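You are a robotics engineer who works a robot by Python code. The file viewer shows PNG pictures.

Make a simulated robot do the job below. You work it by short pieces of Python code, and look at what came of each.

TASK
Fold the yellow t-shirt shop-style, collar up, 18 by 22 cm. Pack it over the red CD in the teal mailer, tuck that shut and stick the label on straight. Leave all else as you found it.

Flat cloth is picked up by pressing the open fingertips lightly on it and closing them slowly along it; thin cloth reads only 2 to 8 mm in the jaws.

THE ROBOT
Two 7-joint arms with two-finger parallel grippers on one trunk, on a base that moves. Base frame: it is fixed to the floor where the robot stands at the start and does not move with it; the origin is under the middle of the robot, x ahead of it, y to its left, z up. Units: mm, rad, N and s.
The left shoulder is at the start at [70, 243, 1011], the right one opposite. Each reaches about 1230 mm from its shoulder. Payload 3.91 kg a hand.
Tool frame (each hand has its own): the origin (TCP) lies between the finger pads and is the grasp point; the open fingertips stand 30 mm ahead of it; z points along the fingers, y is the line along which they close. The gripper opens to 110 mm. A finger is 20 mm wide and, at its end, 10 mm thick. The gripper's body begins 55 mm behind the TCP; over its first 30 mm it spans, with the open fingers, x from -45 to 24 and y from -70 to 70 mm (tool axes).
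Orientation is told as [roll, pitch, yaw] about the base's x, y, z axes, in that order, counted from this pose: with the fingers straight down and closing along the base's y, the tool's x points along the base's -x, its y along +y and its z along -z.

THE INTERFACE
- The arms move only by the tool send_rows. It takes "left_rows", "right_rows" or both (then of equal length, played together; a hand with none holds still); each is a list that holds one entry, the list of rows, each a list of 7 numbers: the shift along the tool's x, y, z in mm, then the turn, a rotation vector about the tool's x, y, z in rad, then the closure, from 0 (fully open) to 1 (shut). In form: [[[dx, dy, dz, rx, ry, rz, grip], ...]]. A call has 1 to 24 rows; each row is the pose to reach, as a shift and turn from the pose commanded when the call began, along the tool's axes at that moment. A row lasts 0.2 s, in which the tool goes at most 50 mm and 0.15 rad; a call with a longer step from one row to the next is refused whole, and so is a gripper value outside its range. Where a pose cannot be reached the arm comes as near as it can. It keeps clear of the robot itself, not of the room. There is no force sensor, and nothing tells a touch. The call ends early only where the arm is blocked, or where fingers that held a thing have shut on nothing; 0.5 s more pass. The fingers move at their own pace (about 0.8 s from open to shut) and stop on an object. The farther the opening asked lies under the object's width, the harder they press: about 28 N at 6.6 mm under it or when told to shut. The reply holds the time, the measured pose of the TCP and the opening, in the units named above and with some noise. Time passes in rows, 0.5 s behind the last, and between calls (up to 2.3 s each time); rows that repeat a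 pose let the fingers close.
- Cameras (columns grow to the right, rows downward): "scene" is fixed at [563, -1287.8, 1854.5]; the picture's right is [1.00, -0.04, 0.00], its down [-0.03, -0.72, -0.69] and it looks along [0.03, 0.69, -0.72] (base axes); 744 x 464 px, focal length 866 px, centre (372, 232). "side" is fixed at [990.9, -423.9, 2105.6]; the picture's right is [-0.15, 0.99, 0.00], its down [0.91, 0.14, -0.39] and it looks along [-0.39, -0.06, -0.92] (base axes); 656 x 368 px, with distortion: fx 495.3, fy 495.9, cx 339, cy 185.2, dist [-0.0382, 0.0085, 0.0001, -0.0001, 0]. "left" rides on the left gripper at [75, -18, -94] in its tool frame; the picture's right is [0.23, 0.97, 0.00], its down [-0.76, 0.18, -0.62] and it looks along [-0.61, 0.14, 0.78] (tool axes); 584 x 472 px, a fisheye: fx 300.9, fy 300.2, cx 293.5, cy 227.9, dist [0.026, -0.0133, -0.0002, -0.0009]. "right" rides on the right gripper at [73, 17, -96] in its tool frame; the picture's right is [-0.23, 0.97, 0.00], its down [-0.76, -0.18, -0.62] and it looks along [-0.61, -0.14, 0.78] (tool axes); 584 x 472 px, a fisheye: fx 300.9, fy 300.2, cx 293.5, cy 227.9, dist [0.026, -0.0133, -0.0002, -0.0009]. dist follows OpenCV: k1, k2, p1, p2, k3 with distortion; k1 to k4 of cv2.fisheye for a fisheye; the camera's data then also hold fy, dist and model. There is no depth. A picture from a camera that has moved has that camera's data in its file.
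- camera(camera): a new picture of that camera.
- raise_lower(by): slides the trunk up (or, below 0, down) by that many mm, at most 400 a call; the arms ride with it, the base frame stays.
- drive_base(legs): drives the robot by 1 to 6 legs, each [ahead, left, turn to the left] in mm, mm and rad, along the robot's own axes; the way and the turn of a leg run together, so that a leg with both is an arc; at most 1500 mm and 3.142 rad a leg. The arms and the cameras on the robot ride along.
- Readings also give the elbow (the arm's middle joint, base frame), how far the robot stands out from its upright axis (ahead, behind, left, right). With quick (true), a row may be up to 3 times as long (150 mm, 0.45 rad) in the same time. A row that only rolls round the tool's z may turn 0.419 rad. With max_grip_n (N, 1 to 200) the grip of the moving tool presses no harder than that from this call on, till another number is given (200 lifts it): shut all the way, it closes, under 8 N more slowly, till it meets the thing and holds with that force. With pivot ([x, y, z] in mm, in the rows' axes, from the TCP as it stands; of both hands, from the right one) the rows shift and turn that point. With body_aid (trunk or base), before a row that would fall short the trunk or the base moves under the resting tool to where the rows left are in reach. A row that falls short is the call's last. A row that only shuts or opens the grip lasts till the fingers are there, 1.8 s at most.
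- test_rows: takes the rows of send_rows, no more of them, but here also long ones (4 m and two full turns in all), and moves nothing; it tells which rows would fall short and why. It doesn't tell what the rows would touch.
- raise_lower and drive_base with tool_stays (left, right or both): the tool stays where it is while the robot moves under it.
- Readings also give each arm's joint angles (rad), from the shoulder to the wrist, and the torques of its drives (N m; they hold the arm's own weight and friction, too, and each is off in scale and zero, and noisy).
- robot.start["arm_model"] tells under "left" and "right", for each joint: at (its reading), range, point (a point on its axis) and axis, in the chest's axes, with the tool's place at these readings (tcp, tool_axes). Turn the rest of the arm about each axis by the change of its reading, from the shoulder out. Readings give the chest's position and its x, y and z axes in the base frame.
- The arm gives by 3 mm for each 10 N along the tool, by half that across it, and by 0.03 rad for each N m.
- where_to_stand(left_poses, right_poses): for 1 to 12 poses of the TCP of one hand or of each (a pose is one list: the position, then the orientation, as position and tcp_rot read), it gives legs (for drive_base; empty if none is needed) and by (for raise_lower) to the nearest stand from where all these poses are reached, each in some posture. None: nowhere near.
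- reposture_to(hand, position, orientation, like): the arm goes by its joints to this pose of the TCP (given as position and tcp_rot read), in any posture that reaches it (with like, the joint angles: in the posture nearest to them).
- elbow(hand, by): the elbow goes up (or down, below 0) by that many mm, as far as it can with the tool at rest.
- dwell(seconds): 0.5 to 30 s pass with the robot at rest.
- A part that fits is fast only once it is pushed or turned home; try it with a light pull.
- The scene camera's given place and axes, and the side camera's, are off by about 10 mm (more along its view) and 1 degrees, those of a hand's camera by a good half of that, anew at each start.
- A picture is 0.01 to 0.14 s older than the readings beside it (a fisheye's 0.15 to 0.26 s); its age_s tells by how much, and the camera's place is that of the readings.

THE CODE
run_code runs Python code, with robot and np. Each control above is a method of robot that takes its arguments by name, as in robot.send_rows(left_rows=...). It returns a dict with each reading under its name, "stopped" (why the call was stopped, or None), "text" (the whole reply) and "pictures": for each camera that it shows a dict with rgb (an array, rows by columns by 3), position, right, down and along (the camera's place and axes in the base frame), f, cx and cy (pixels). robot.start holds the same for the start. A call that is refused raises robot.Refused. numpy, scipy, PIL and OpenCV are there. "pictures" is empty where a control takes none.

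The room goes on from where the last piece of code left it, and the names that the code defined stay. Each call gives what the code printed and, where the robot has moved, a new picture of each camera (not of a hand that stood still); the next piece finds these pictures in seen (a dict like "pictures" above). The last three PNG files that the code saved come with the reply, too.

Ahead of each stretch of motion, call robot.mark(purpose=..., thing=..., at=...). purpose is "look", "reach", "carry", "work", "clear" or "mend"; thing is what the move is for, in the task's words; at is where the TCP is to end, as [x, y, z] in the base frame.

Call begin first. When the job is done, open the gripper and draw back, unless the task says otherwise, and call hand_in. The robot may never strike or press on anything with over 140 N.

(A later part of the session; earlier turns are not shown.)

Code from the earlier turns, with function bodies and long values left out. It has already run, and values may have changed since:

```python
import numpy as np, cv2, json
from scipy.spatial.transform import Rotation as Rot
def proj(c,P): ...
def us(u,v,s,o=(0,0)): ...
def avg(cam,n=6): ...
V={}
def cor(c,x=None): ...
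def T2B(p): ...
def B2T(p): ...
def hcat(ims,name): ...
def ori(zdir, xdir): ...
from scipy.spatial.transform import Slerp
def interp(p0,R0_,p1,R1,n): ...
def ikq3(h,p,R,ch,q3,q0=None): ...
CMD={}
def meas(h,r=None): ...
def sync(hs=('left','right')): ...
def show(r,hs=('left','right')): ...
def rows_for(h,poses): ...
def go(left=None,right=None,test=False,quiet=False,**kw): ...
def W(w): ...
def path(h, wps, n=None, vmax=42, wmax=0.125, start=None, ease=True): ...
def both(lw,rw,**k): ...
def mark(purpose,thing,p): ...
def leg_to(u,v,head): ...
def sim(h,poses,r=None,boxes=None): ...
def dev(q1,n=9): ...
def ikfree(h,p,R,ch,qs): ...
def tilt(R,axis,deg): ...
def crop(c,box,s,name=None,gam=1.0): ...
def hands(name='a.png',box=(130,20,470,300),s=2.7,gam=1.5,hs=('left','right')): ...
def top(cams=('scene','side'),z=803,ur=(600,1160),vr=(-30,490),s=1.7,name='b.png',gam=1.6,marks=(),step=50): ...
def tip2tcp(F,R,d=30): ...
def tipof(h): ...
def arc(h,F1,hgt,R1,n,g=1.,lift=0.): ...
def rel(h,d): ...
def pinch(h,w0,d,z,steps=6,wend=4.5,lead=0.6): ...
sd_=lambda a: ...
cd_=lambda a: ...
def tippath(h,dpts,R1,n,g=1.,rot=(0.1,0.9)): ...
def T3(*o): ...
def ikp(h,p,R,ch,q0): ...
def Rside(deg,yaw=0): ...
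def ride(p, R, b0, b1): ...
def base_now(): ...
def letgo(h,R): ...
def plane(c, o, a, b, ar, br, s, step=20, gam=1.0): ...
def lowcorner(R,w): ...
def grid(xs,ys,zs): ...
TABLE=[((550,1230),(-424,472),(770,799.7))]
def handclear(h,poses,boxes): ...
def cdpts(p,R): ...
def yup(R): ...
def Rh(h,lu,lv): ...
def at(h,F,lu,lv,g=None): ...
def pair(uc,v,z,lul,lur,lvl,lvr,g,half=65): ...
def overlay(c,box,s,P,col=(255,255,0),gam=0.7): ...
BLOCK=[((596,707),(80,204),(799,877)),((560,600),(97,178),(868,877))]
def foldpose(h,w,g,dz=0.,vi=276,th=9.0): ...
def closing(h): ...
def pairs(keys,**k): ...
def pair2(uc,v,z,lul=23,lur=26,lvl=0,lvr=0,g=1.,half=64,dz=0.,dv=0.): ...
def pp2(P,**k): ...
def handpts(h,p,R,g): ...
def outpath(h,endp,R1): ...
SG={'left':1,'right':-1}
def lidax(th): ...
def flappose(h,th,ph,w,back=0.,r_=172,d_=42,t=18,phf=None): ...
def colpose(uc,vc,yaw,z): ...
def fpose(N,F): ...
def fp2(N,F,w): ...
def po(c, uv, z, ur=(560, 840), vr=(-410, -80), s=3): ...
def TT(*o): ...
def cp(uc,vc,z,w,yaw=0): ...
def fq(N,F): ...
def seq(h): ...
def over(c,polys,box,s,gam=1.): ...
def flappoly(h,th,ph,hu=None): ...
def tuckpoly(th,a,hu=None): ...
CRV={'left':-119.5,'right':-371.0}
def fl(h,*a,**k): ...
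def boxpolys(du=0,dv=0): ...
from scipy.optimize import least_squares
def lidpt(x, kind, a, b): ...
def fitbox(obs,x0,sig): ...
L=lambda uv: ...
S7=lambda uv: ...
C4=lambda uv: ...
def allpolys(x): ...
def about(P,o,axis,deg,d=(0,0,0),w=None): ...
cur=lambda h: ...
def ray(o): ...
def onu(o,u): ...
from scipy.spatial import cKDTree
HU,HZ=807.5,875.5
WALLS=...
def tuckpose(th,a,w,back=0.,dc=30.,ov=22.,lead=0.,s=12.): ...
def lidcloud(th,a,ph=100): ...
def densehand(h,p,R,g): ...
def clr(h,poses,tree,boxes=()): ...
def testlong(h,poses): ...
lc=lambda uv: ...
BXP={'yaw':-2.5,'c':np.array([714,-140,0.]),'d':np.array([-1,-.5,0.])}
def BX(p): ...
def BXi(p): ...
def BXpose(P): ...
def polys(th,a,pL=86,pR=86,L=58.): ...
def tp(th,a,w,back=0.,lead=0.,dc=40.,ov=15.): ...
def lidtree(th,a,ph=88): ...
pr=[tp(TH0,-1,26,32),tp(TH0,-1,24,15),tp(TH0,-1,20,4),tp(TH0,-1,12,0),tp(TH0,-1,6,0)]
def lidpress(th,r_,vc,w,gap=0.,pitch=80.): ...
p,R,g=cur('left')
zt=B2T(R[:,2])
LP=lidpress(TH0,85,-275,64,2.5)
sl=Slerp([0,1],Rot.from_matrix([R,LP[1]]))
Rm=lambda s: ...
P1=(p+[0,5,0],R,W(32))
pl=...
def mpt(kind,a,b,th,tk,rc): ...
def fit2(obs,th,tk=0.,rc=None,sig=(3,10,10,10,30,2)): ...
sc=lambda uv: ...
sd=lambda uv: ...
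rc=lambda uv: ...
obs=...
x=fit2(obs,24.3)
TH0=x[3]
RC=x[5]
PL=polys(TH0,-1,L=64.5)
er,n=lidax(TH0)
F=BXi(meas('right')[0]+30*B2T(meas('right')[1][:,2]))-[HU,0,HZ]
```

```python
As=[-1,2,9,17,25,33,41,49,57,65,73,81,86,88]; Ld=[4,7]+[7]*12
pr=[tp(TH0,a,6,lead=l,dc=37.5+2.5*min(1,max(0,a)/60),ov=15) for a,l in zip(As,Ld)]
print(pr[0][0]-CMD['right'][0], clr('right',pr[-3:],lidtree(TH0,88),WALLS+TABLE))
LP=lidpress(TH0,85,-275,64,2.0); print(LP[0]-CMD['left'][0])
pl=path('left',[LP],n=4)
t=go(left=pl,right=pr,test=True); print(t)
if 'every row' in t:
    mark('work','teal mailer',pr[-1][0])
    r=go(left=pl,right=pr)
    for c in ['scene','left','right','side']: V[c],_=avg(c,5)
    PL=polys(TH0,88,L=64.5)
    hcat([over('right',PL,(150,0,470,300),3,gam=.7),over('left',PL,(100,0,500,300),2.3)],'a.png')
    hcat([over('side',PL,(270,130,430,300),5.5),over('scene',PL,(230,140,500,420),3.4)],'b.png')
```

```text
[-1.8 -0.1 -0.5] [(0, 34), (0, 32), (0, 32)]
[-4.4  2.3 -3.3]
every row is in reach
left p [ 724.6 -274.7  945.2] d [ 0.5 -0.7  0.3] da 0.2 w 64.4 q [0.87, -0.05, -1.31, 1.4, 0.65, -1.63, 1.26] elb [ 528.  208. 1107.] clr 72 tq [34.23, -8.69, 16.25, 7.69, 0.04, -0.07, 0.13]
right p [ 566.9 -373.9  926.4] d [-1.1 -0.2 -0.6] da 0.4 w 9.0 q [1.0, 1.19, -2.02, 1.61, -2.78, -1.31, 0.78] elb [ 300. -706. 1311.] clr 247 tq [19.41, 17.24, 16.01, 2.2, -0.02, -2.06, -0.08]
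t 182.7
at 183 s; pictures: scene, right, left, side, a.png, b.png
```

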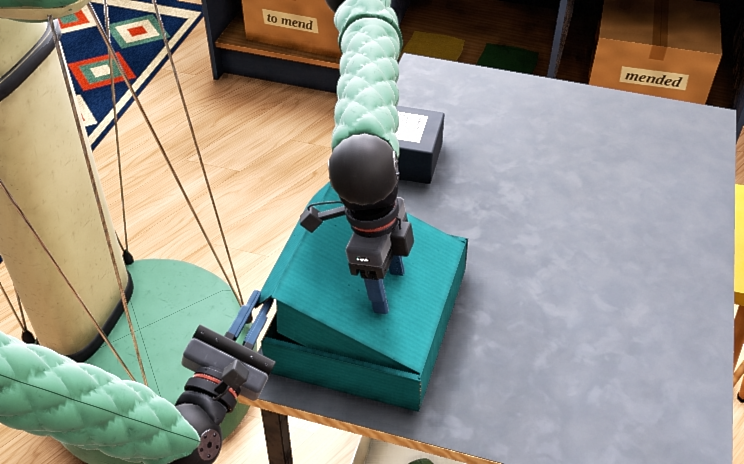

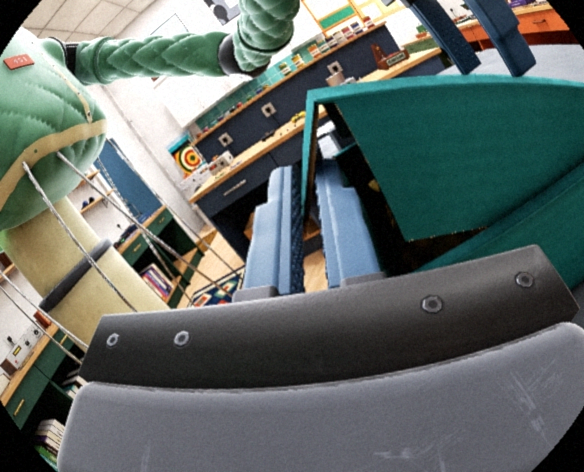

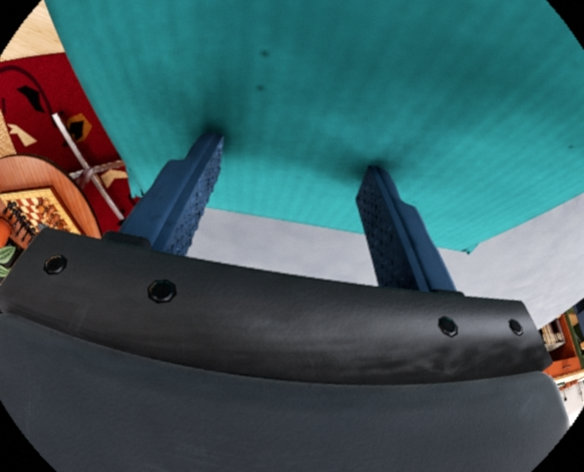

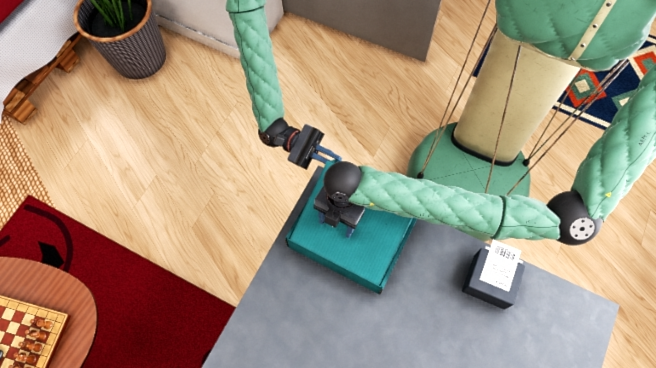

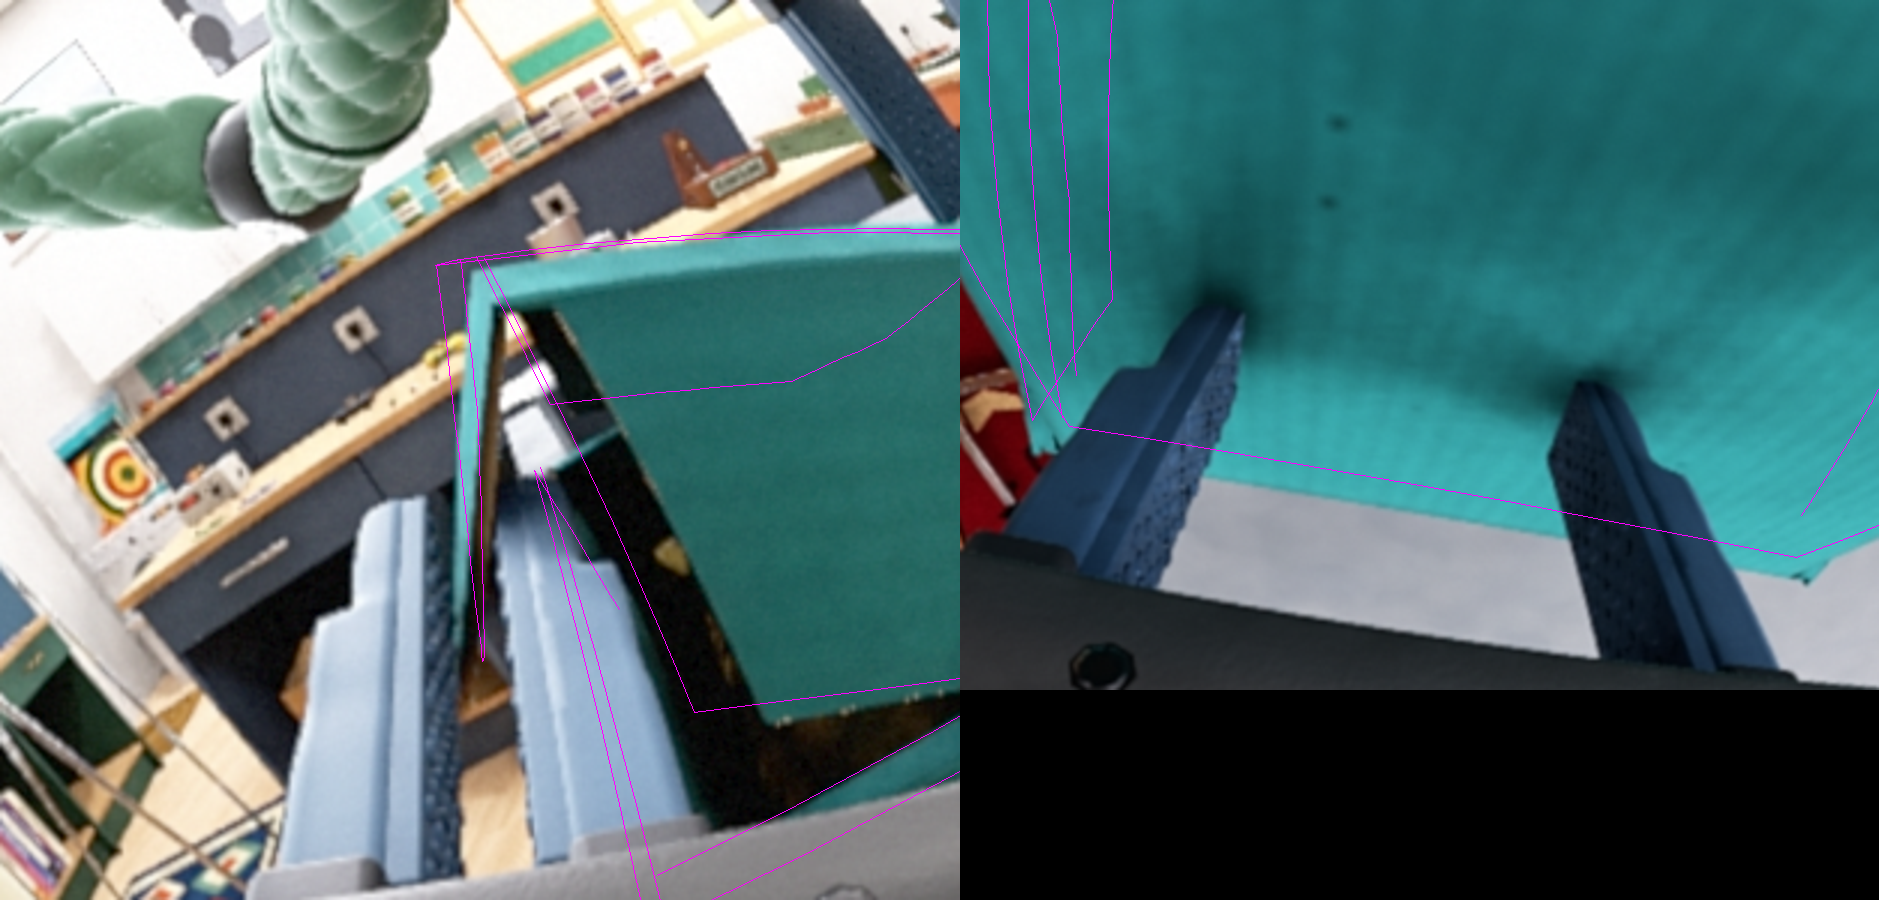

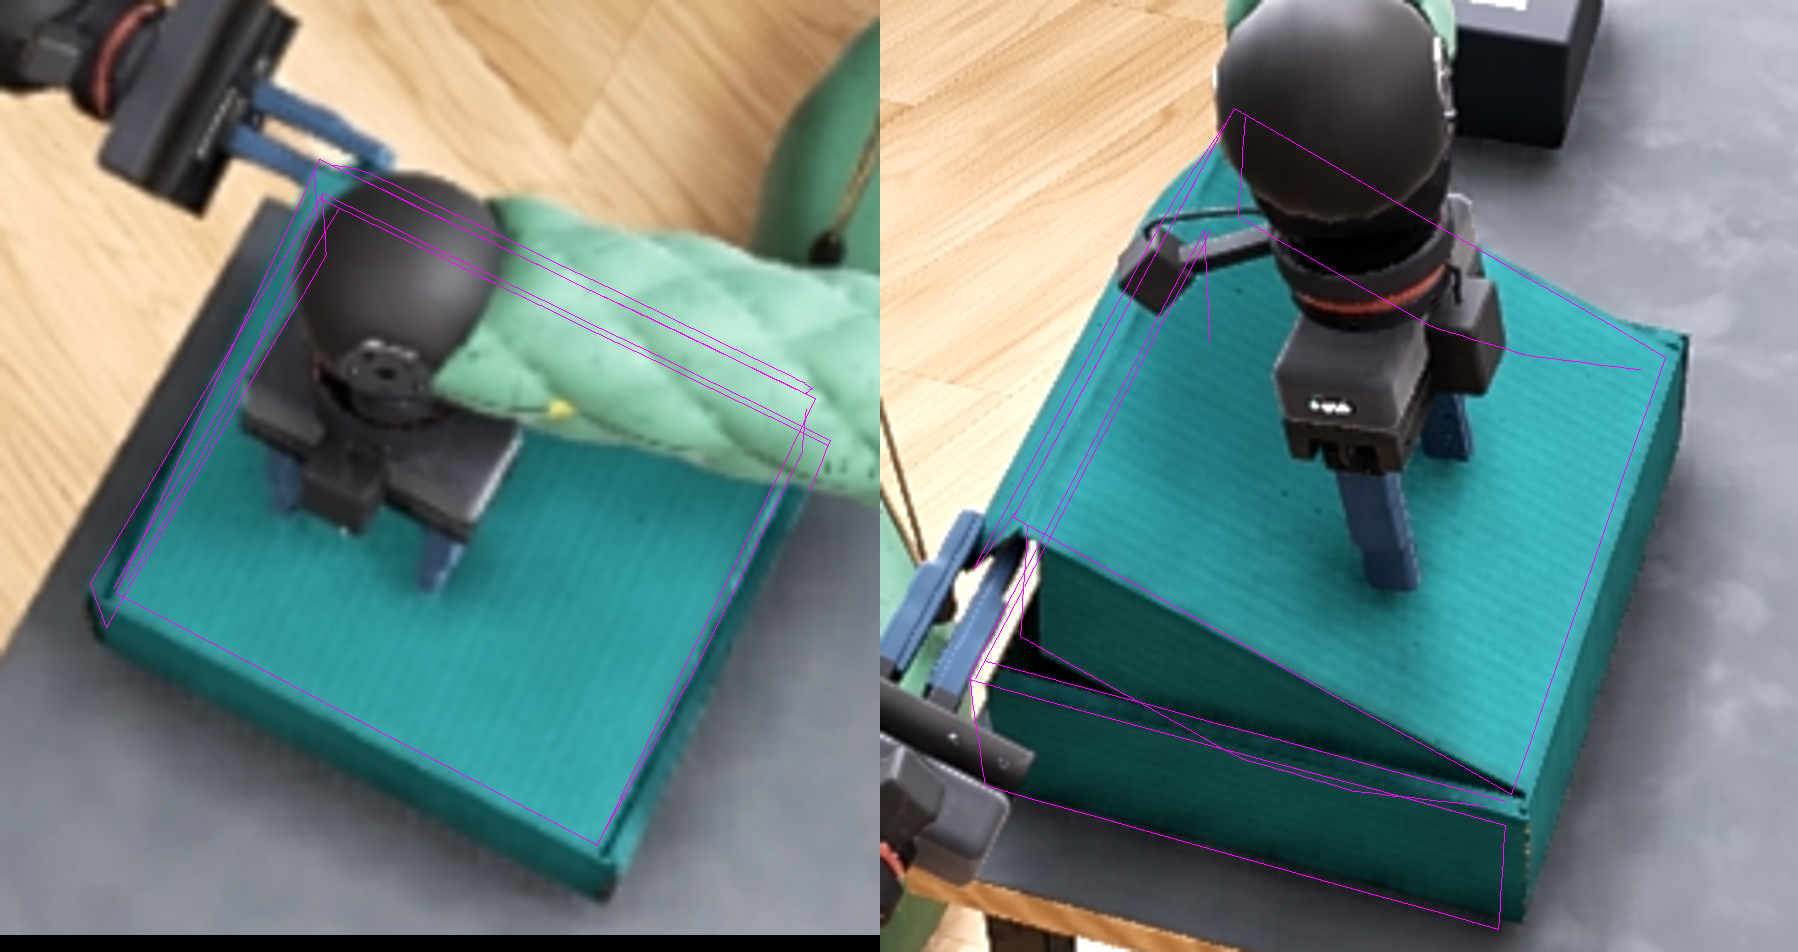

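```python
crop(V['scene'],(240,200,480,420),6,'a.png')
crop(V['right'],(250,50,584,300),5,'b.png',gam=.7)
crop(V['side'],(275,140,425,300),7,'c.png')
```

```text
at 183 s; pictures: a.png, b.png, c.png
```

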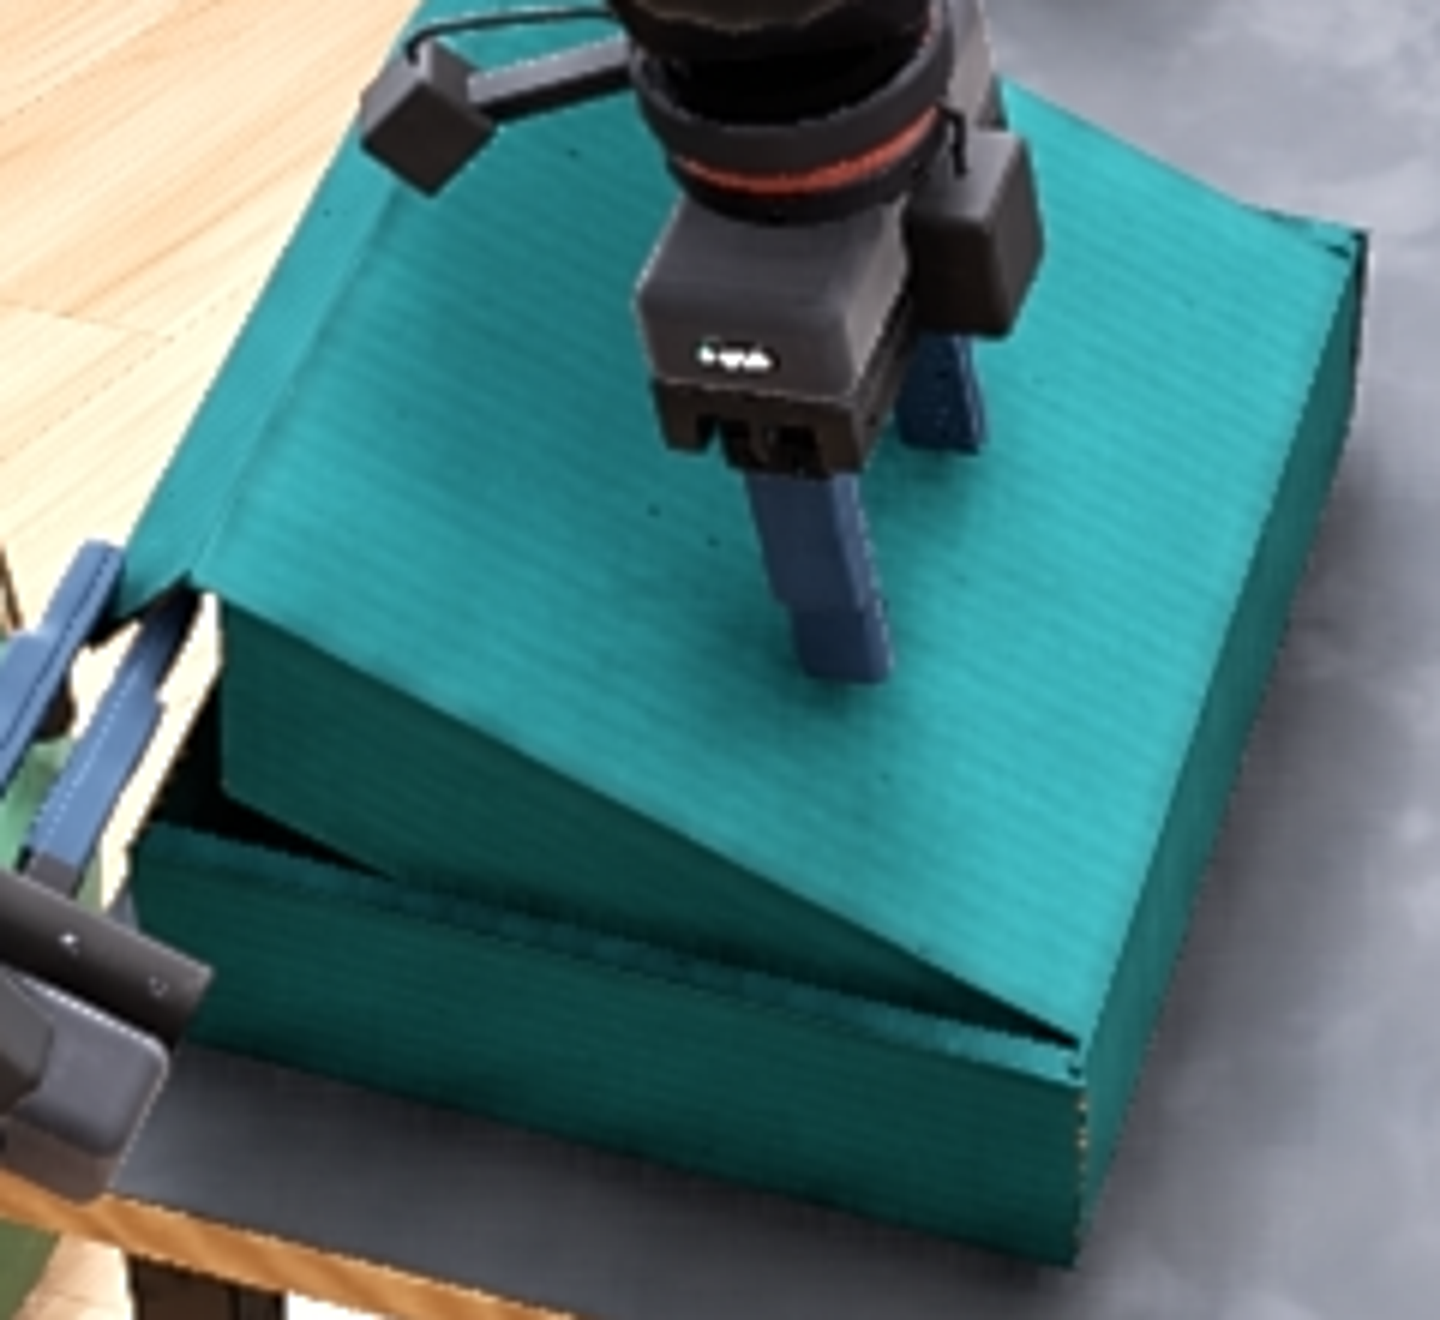

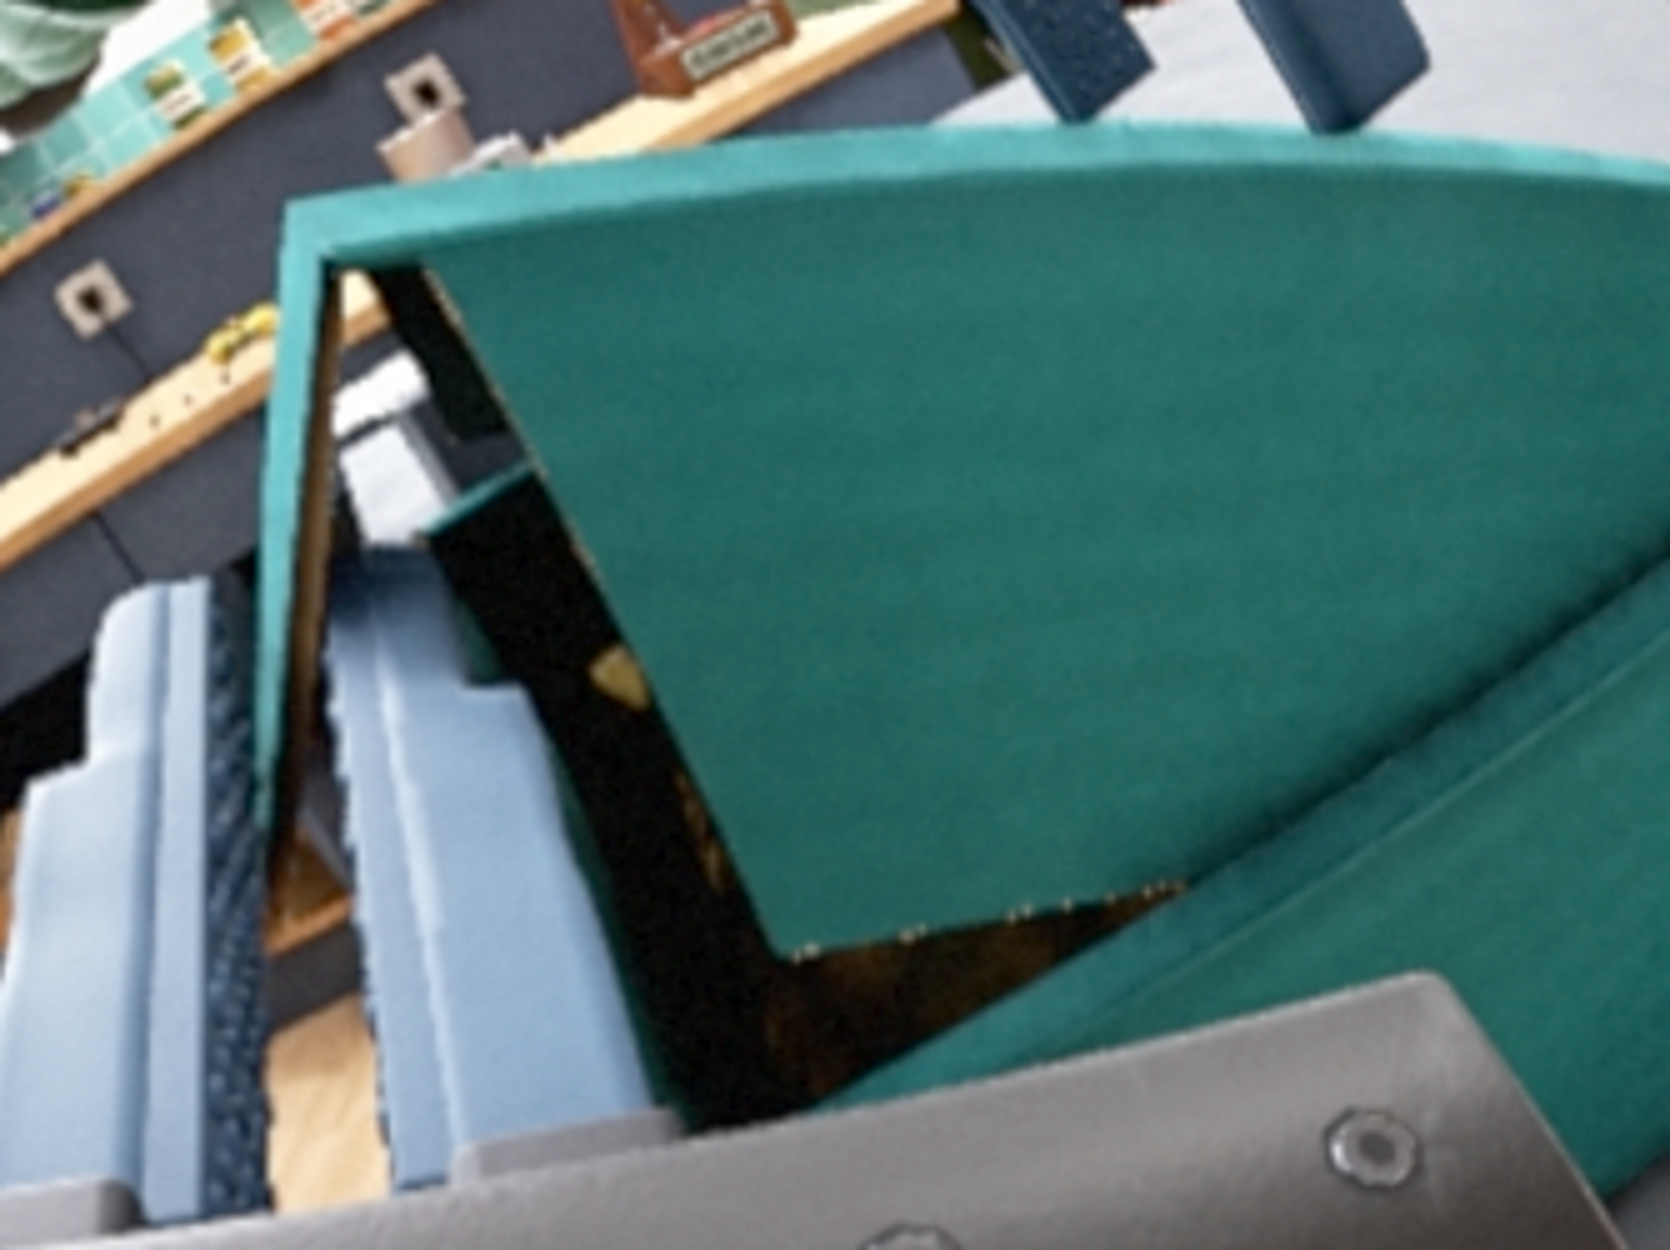

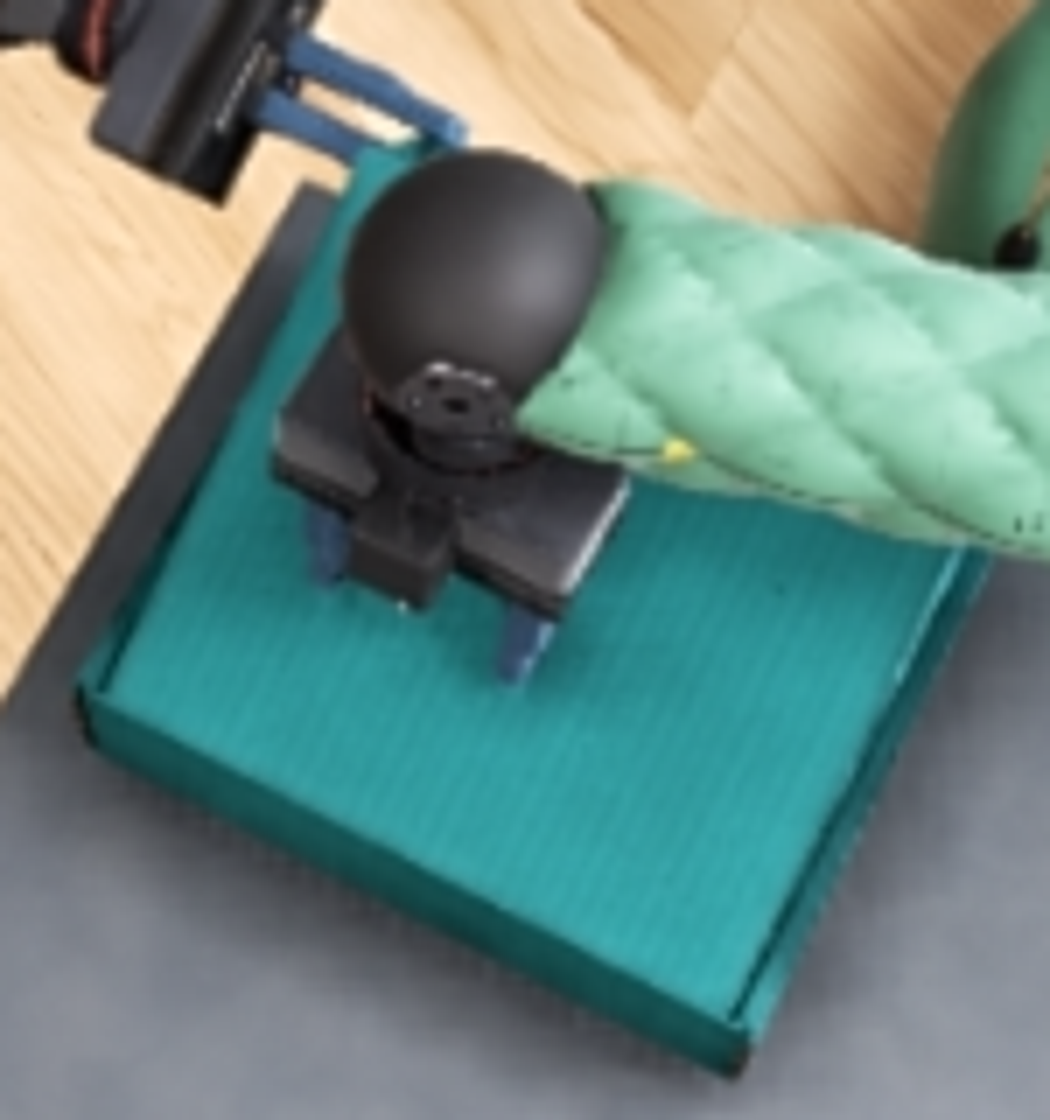

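```python
sc=lambda uv:('scene',us(*uv,6,(240,200))); sd=lambda uv:('side',us(*uv,7,(275,140))); rc=lambda uv:('right',us(*uv,5,(250,50)))
print('backBotR',TT(sc((1075,1268)),sd((97,748))),'backTopR',TT(sc((1085,1085)),sd((75,685))),'backTopL',TT(sc((1367,232)),sd((757,1045))))
print('lidR',TT(sc((190,577)),sd((368,150)),rc((325,258))),'flapC',TT(sc((225,795)),rc((785,962))))
obs=[(sc((130,855)),'box',(580,-385,876),0),(sc((1075,1268)),'box',(809,-385,800),0),(sc((1367,232)),'box',(809,-106,874),0),(sc((1085,1085)),'box',(809,-385,875),0),
(sc((190,577)),'lid',-371,0),(sc((225,795)),'right',198,64),(sd((97,748)),'box',(809,-385,800),0),(sd((75,685)),'box',(809,-385,875),0),(sd((738,1080)),'box',(809,-106,800),0),(sd((368,150)),'lid',-371,0),
(rc((418,538)),'box',(580,-106,876),0),(rc((330,262)),'lid',-371,0),(rc((785,962)),'right',198,64),(rc((452,442)),'left',198,64),(rc((272,920)),'tuck',-358,60)]
x=fit2(obs,24,75,sig=(3,20,20,10,30,3)); TH1=x[3]; A1=x[4]
PL=polys(TH1,A1,L=64.5)
over('right',PL,(250,50,584,300),4,gam=.7).save('a.png')
hcat([over('side',PL,(270,130,430,300),5.5),over('scene',PL,(230,140,500,420),3.4)],'b.png')
er,n=lidax(TH1); F=BXi(meas('right')[0]+30*B2T(meas('right')[1][:,2]))-[HU,0,HZ]-x[5]*er; F[1]=0; print('fork tip d %.1f ang %.1f'%(np.linalg.norm(F),np.degrees(np.arctan2(F@n,F@er))))
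```

```text
backBotR (array([ 803.5, -382.4,  803.5]), [0.5, 0.5]) backTopR (array([ 802. , -384. ,  879.3]), [1.4, 1.4]) backTopL (array([ 808.7, -103.2,  875.7]), [0.2, 0.2])
lidR (array([ 591.3, -365.8,  960.8]), [0.7, 0.3, 0.4]) flapC (array([ 595.4, -370.7,  890.8]), [0.1, 0.1])
yaw,du,dv,th,tk,rc [ -0.7  -2.1   3.6  21.8  75.7 227.5] [ 0.5 -1.8 -0.3  1.4 -0.9  0.8  0.4  0.9  0.5  0.7 -0.2  0.3 -0.1  0.6  0.1  1.8  0.8 -0.1  0.1  0.  -1.3 -1.2 -0.5  0.4 -0.3  0.9 -0.4  0.5  0.1 -1.5]
fork tip d 35.3 ang 74.1
at 183 s; pictures: a.png, b.png
```

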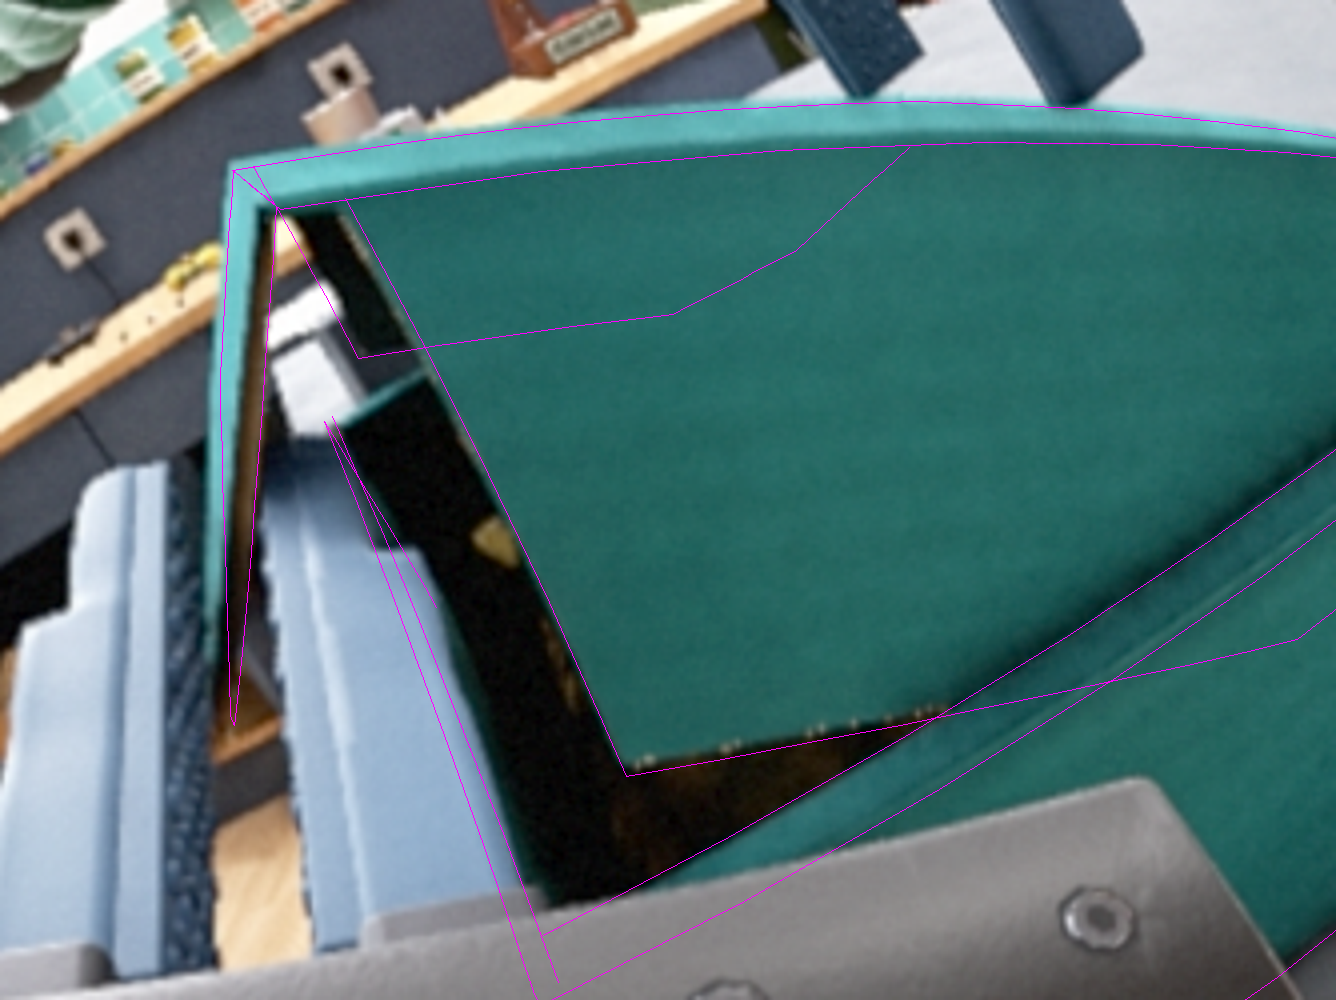

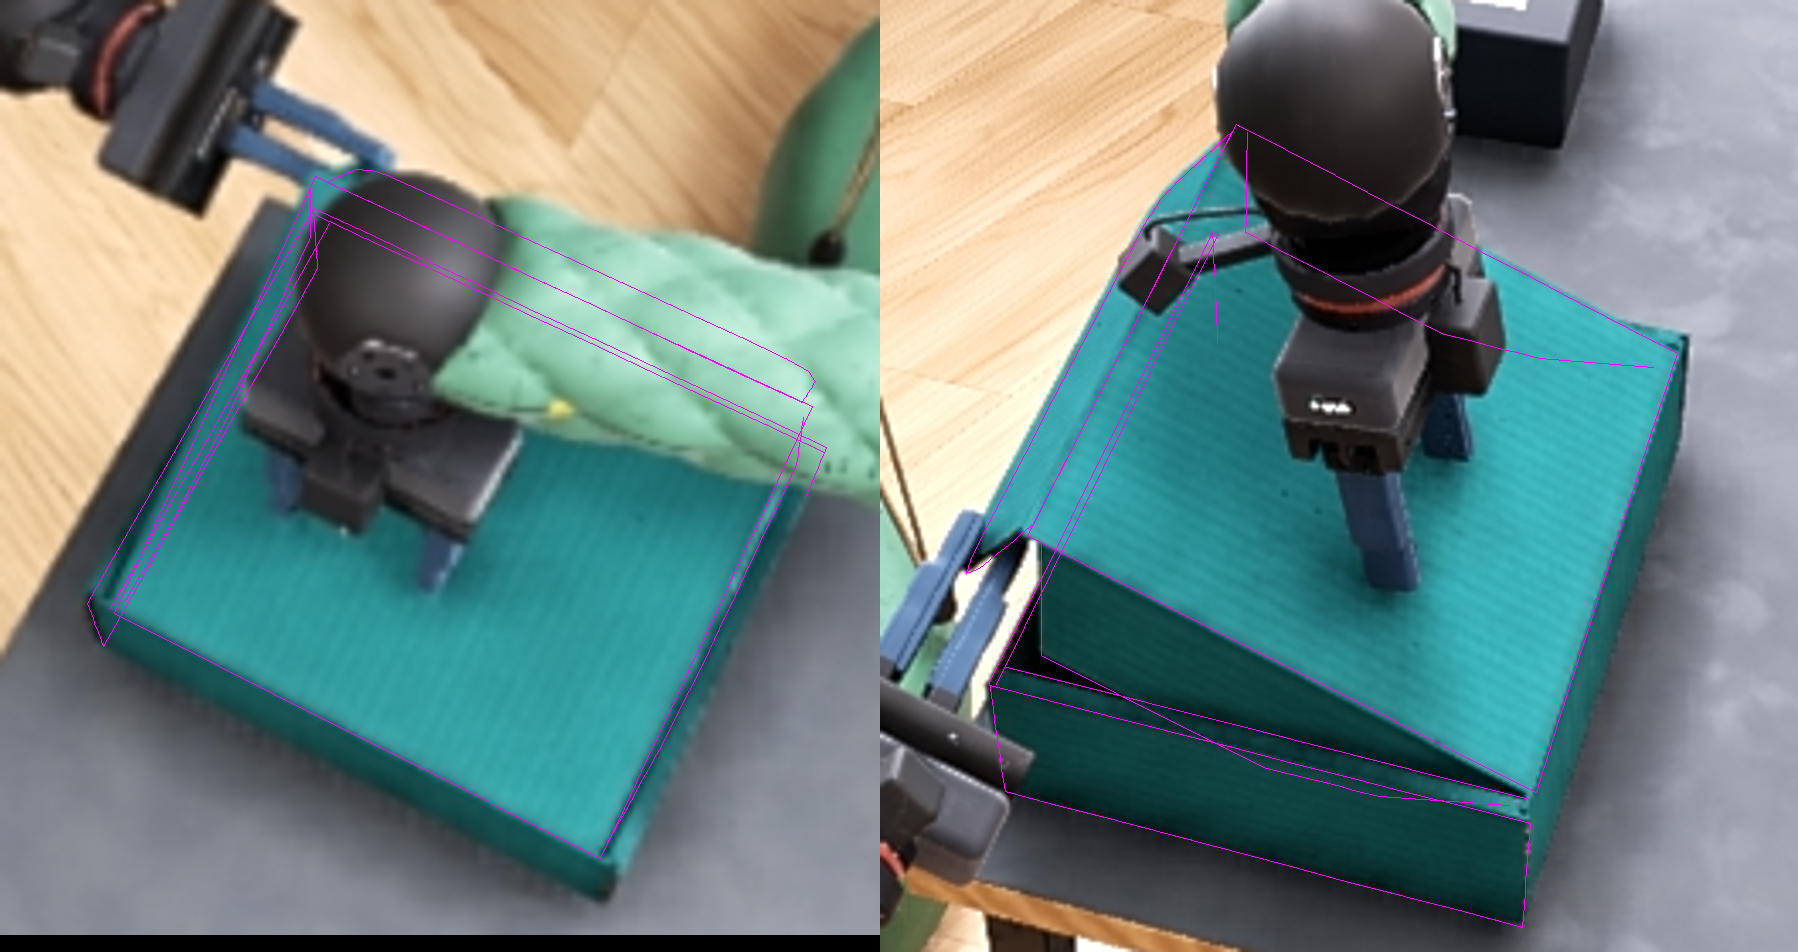

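```python
p,R,g=cur('right'); yt=B2T(R[:,1]); zt=B2T(R[:,2]); out=-yt*np.sign(yt[0]); print(out,zt)
up=np.array([0,0,1.])
pr=[(p+6*out+1*up,R,W(9)),(p+14*out+3*up,R,W(24)),(p+20*out+5*up,R,W(40)),(p+22*out+6*up-10*zt,R,W(40)),(p+26*out+6*up-26*zt,R,W(40))]
mark('clear','teal mailer',pr[-1][0])
r=go(right=pr)
for c in ['scene','left','right','side']: V[c],_=avg(c,5)
crop(V['scene'],(240,200,480,420),6,'a.png')
crop(V['right'],(250,50,584,300),5,'b.png',gam=.7)
crop(V['side'],(275,140,425,300),7,'c.png')
```

```text
[-0.9  0.   0.3] [0.1 1.  0.2]
right p [ 540.  -398.3  936. ] d [-0.9 -0.  -0.5] da 0.1 w 40.0 q [0.99, 1.25, -2.02, 1.64, -2.81, -1.34, 0.78] elb [ 276. -718. 1324.] clr 279 tq [17.51, 18.13, 14.13, 2.38, 0.02, -1.49, 0.14]
t 184.4
at 184 s; pictures: scene, right, side, a.png, b.png, c.png
```

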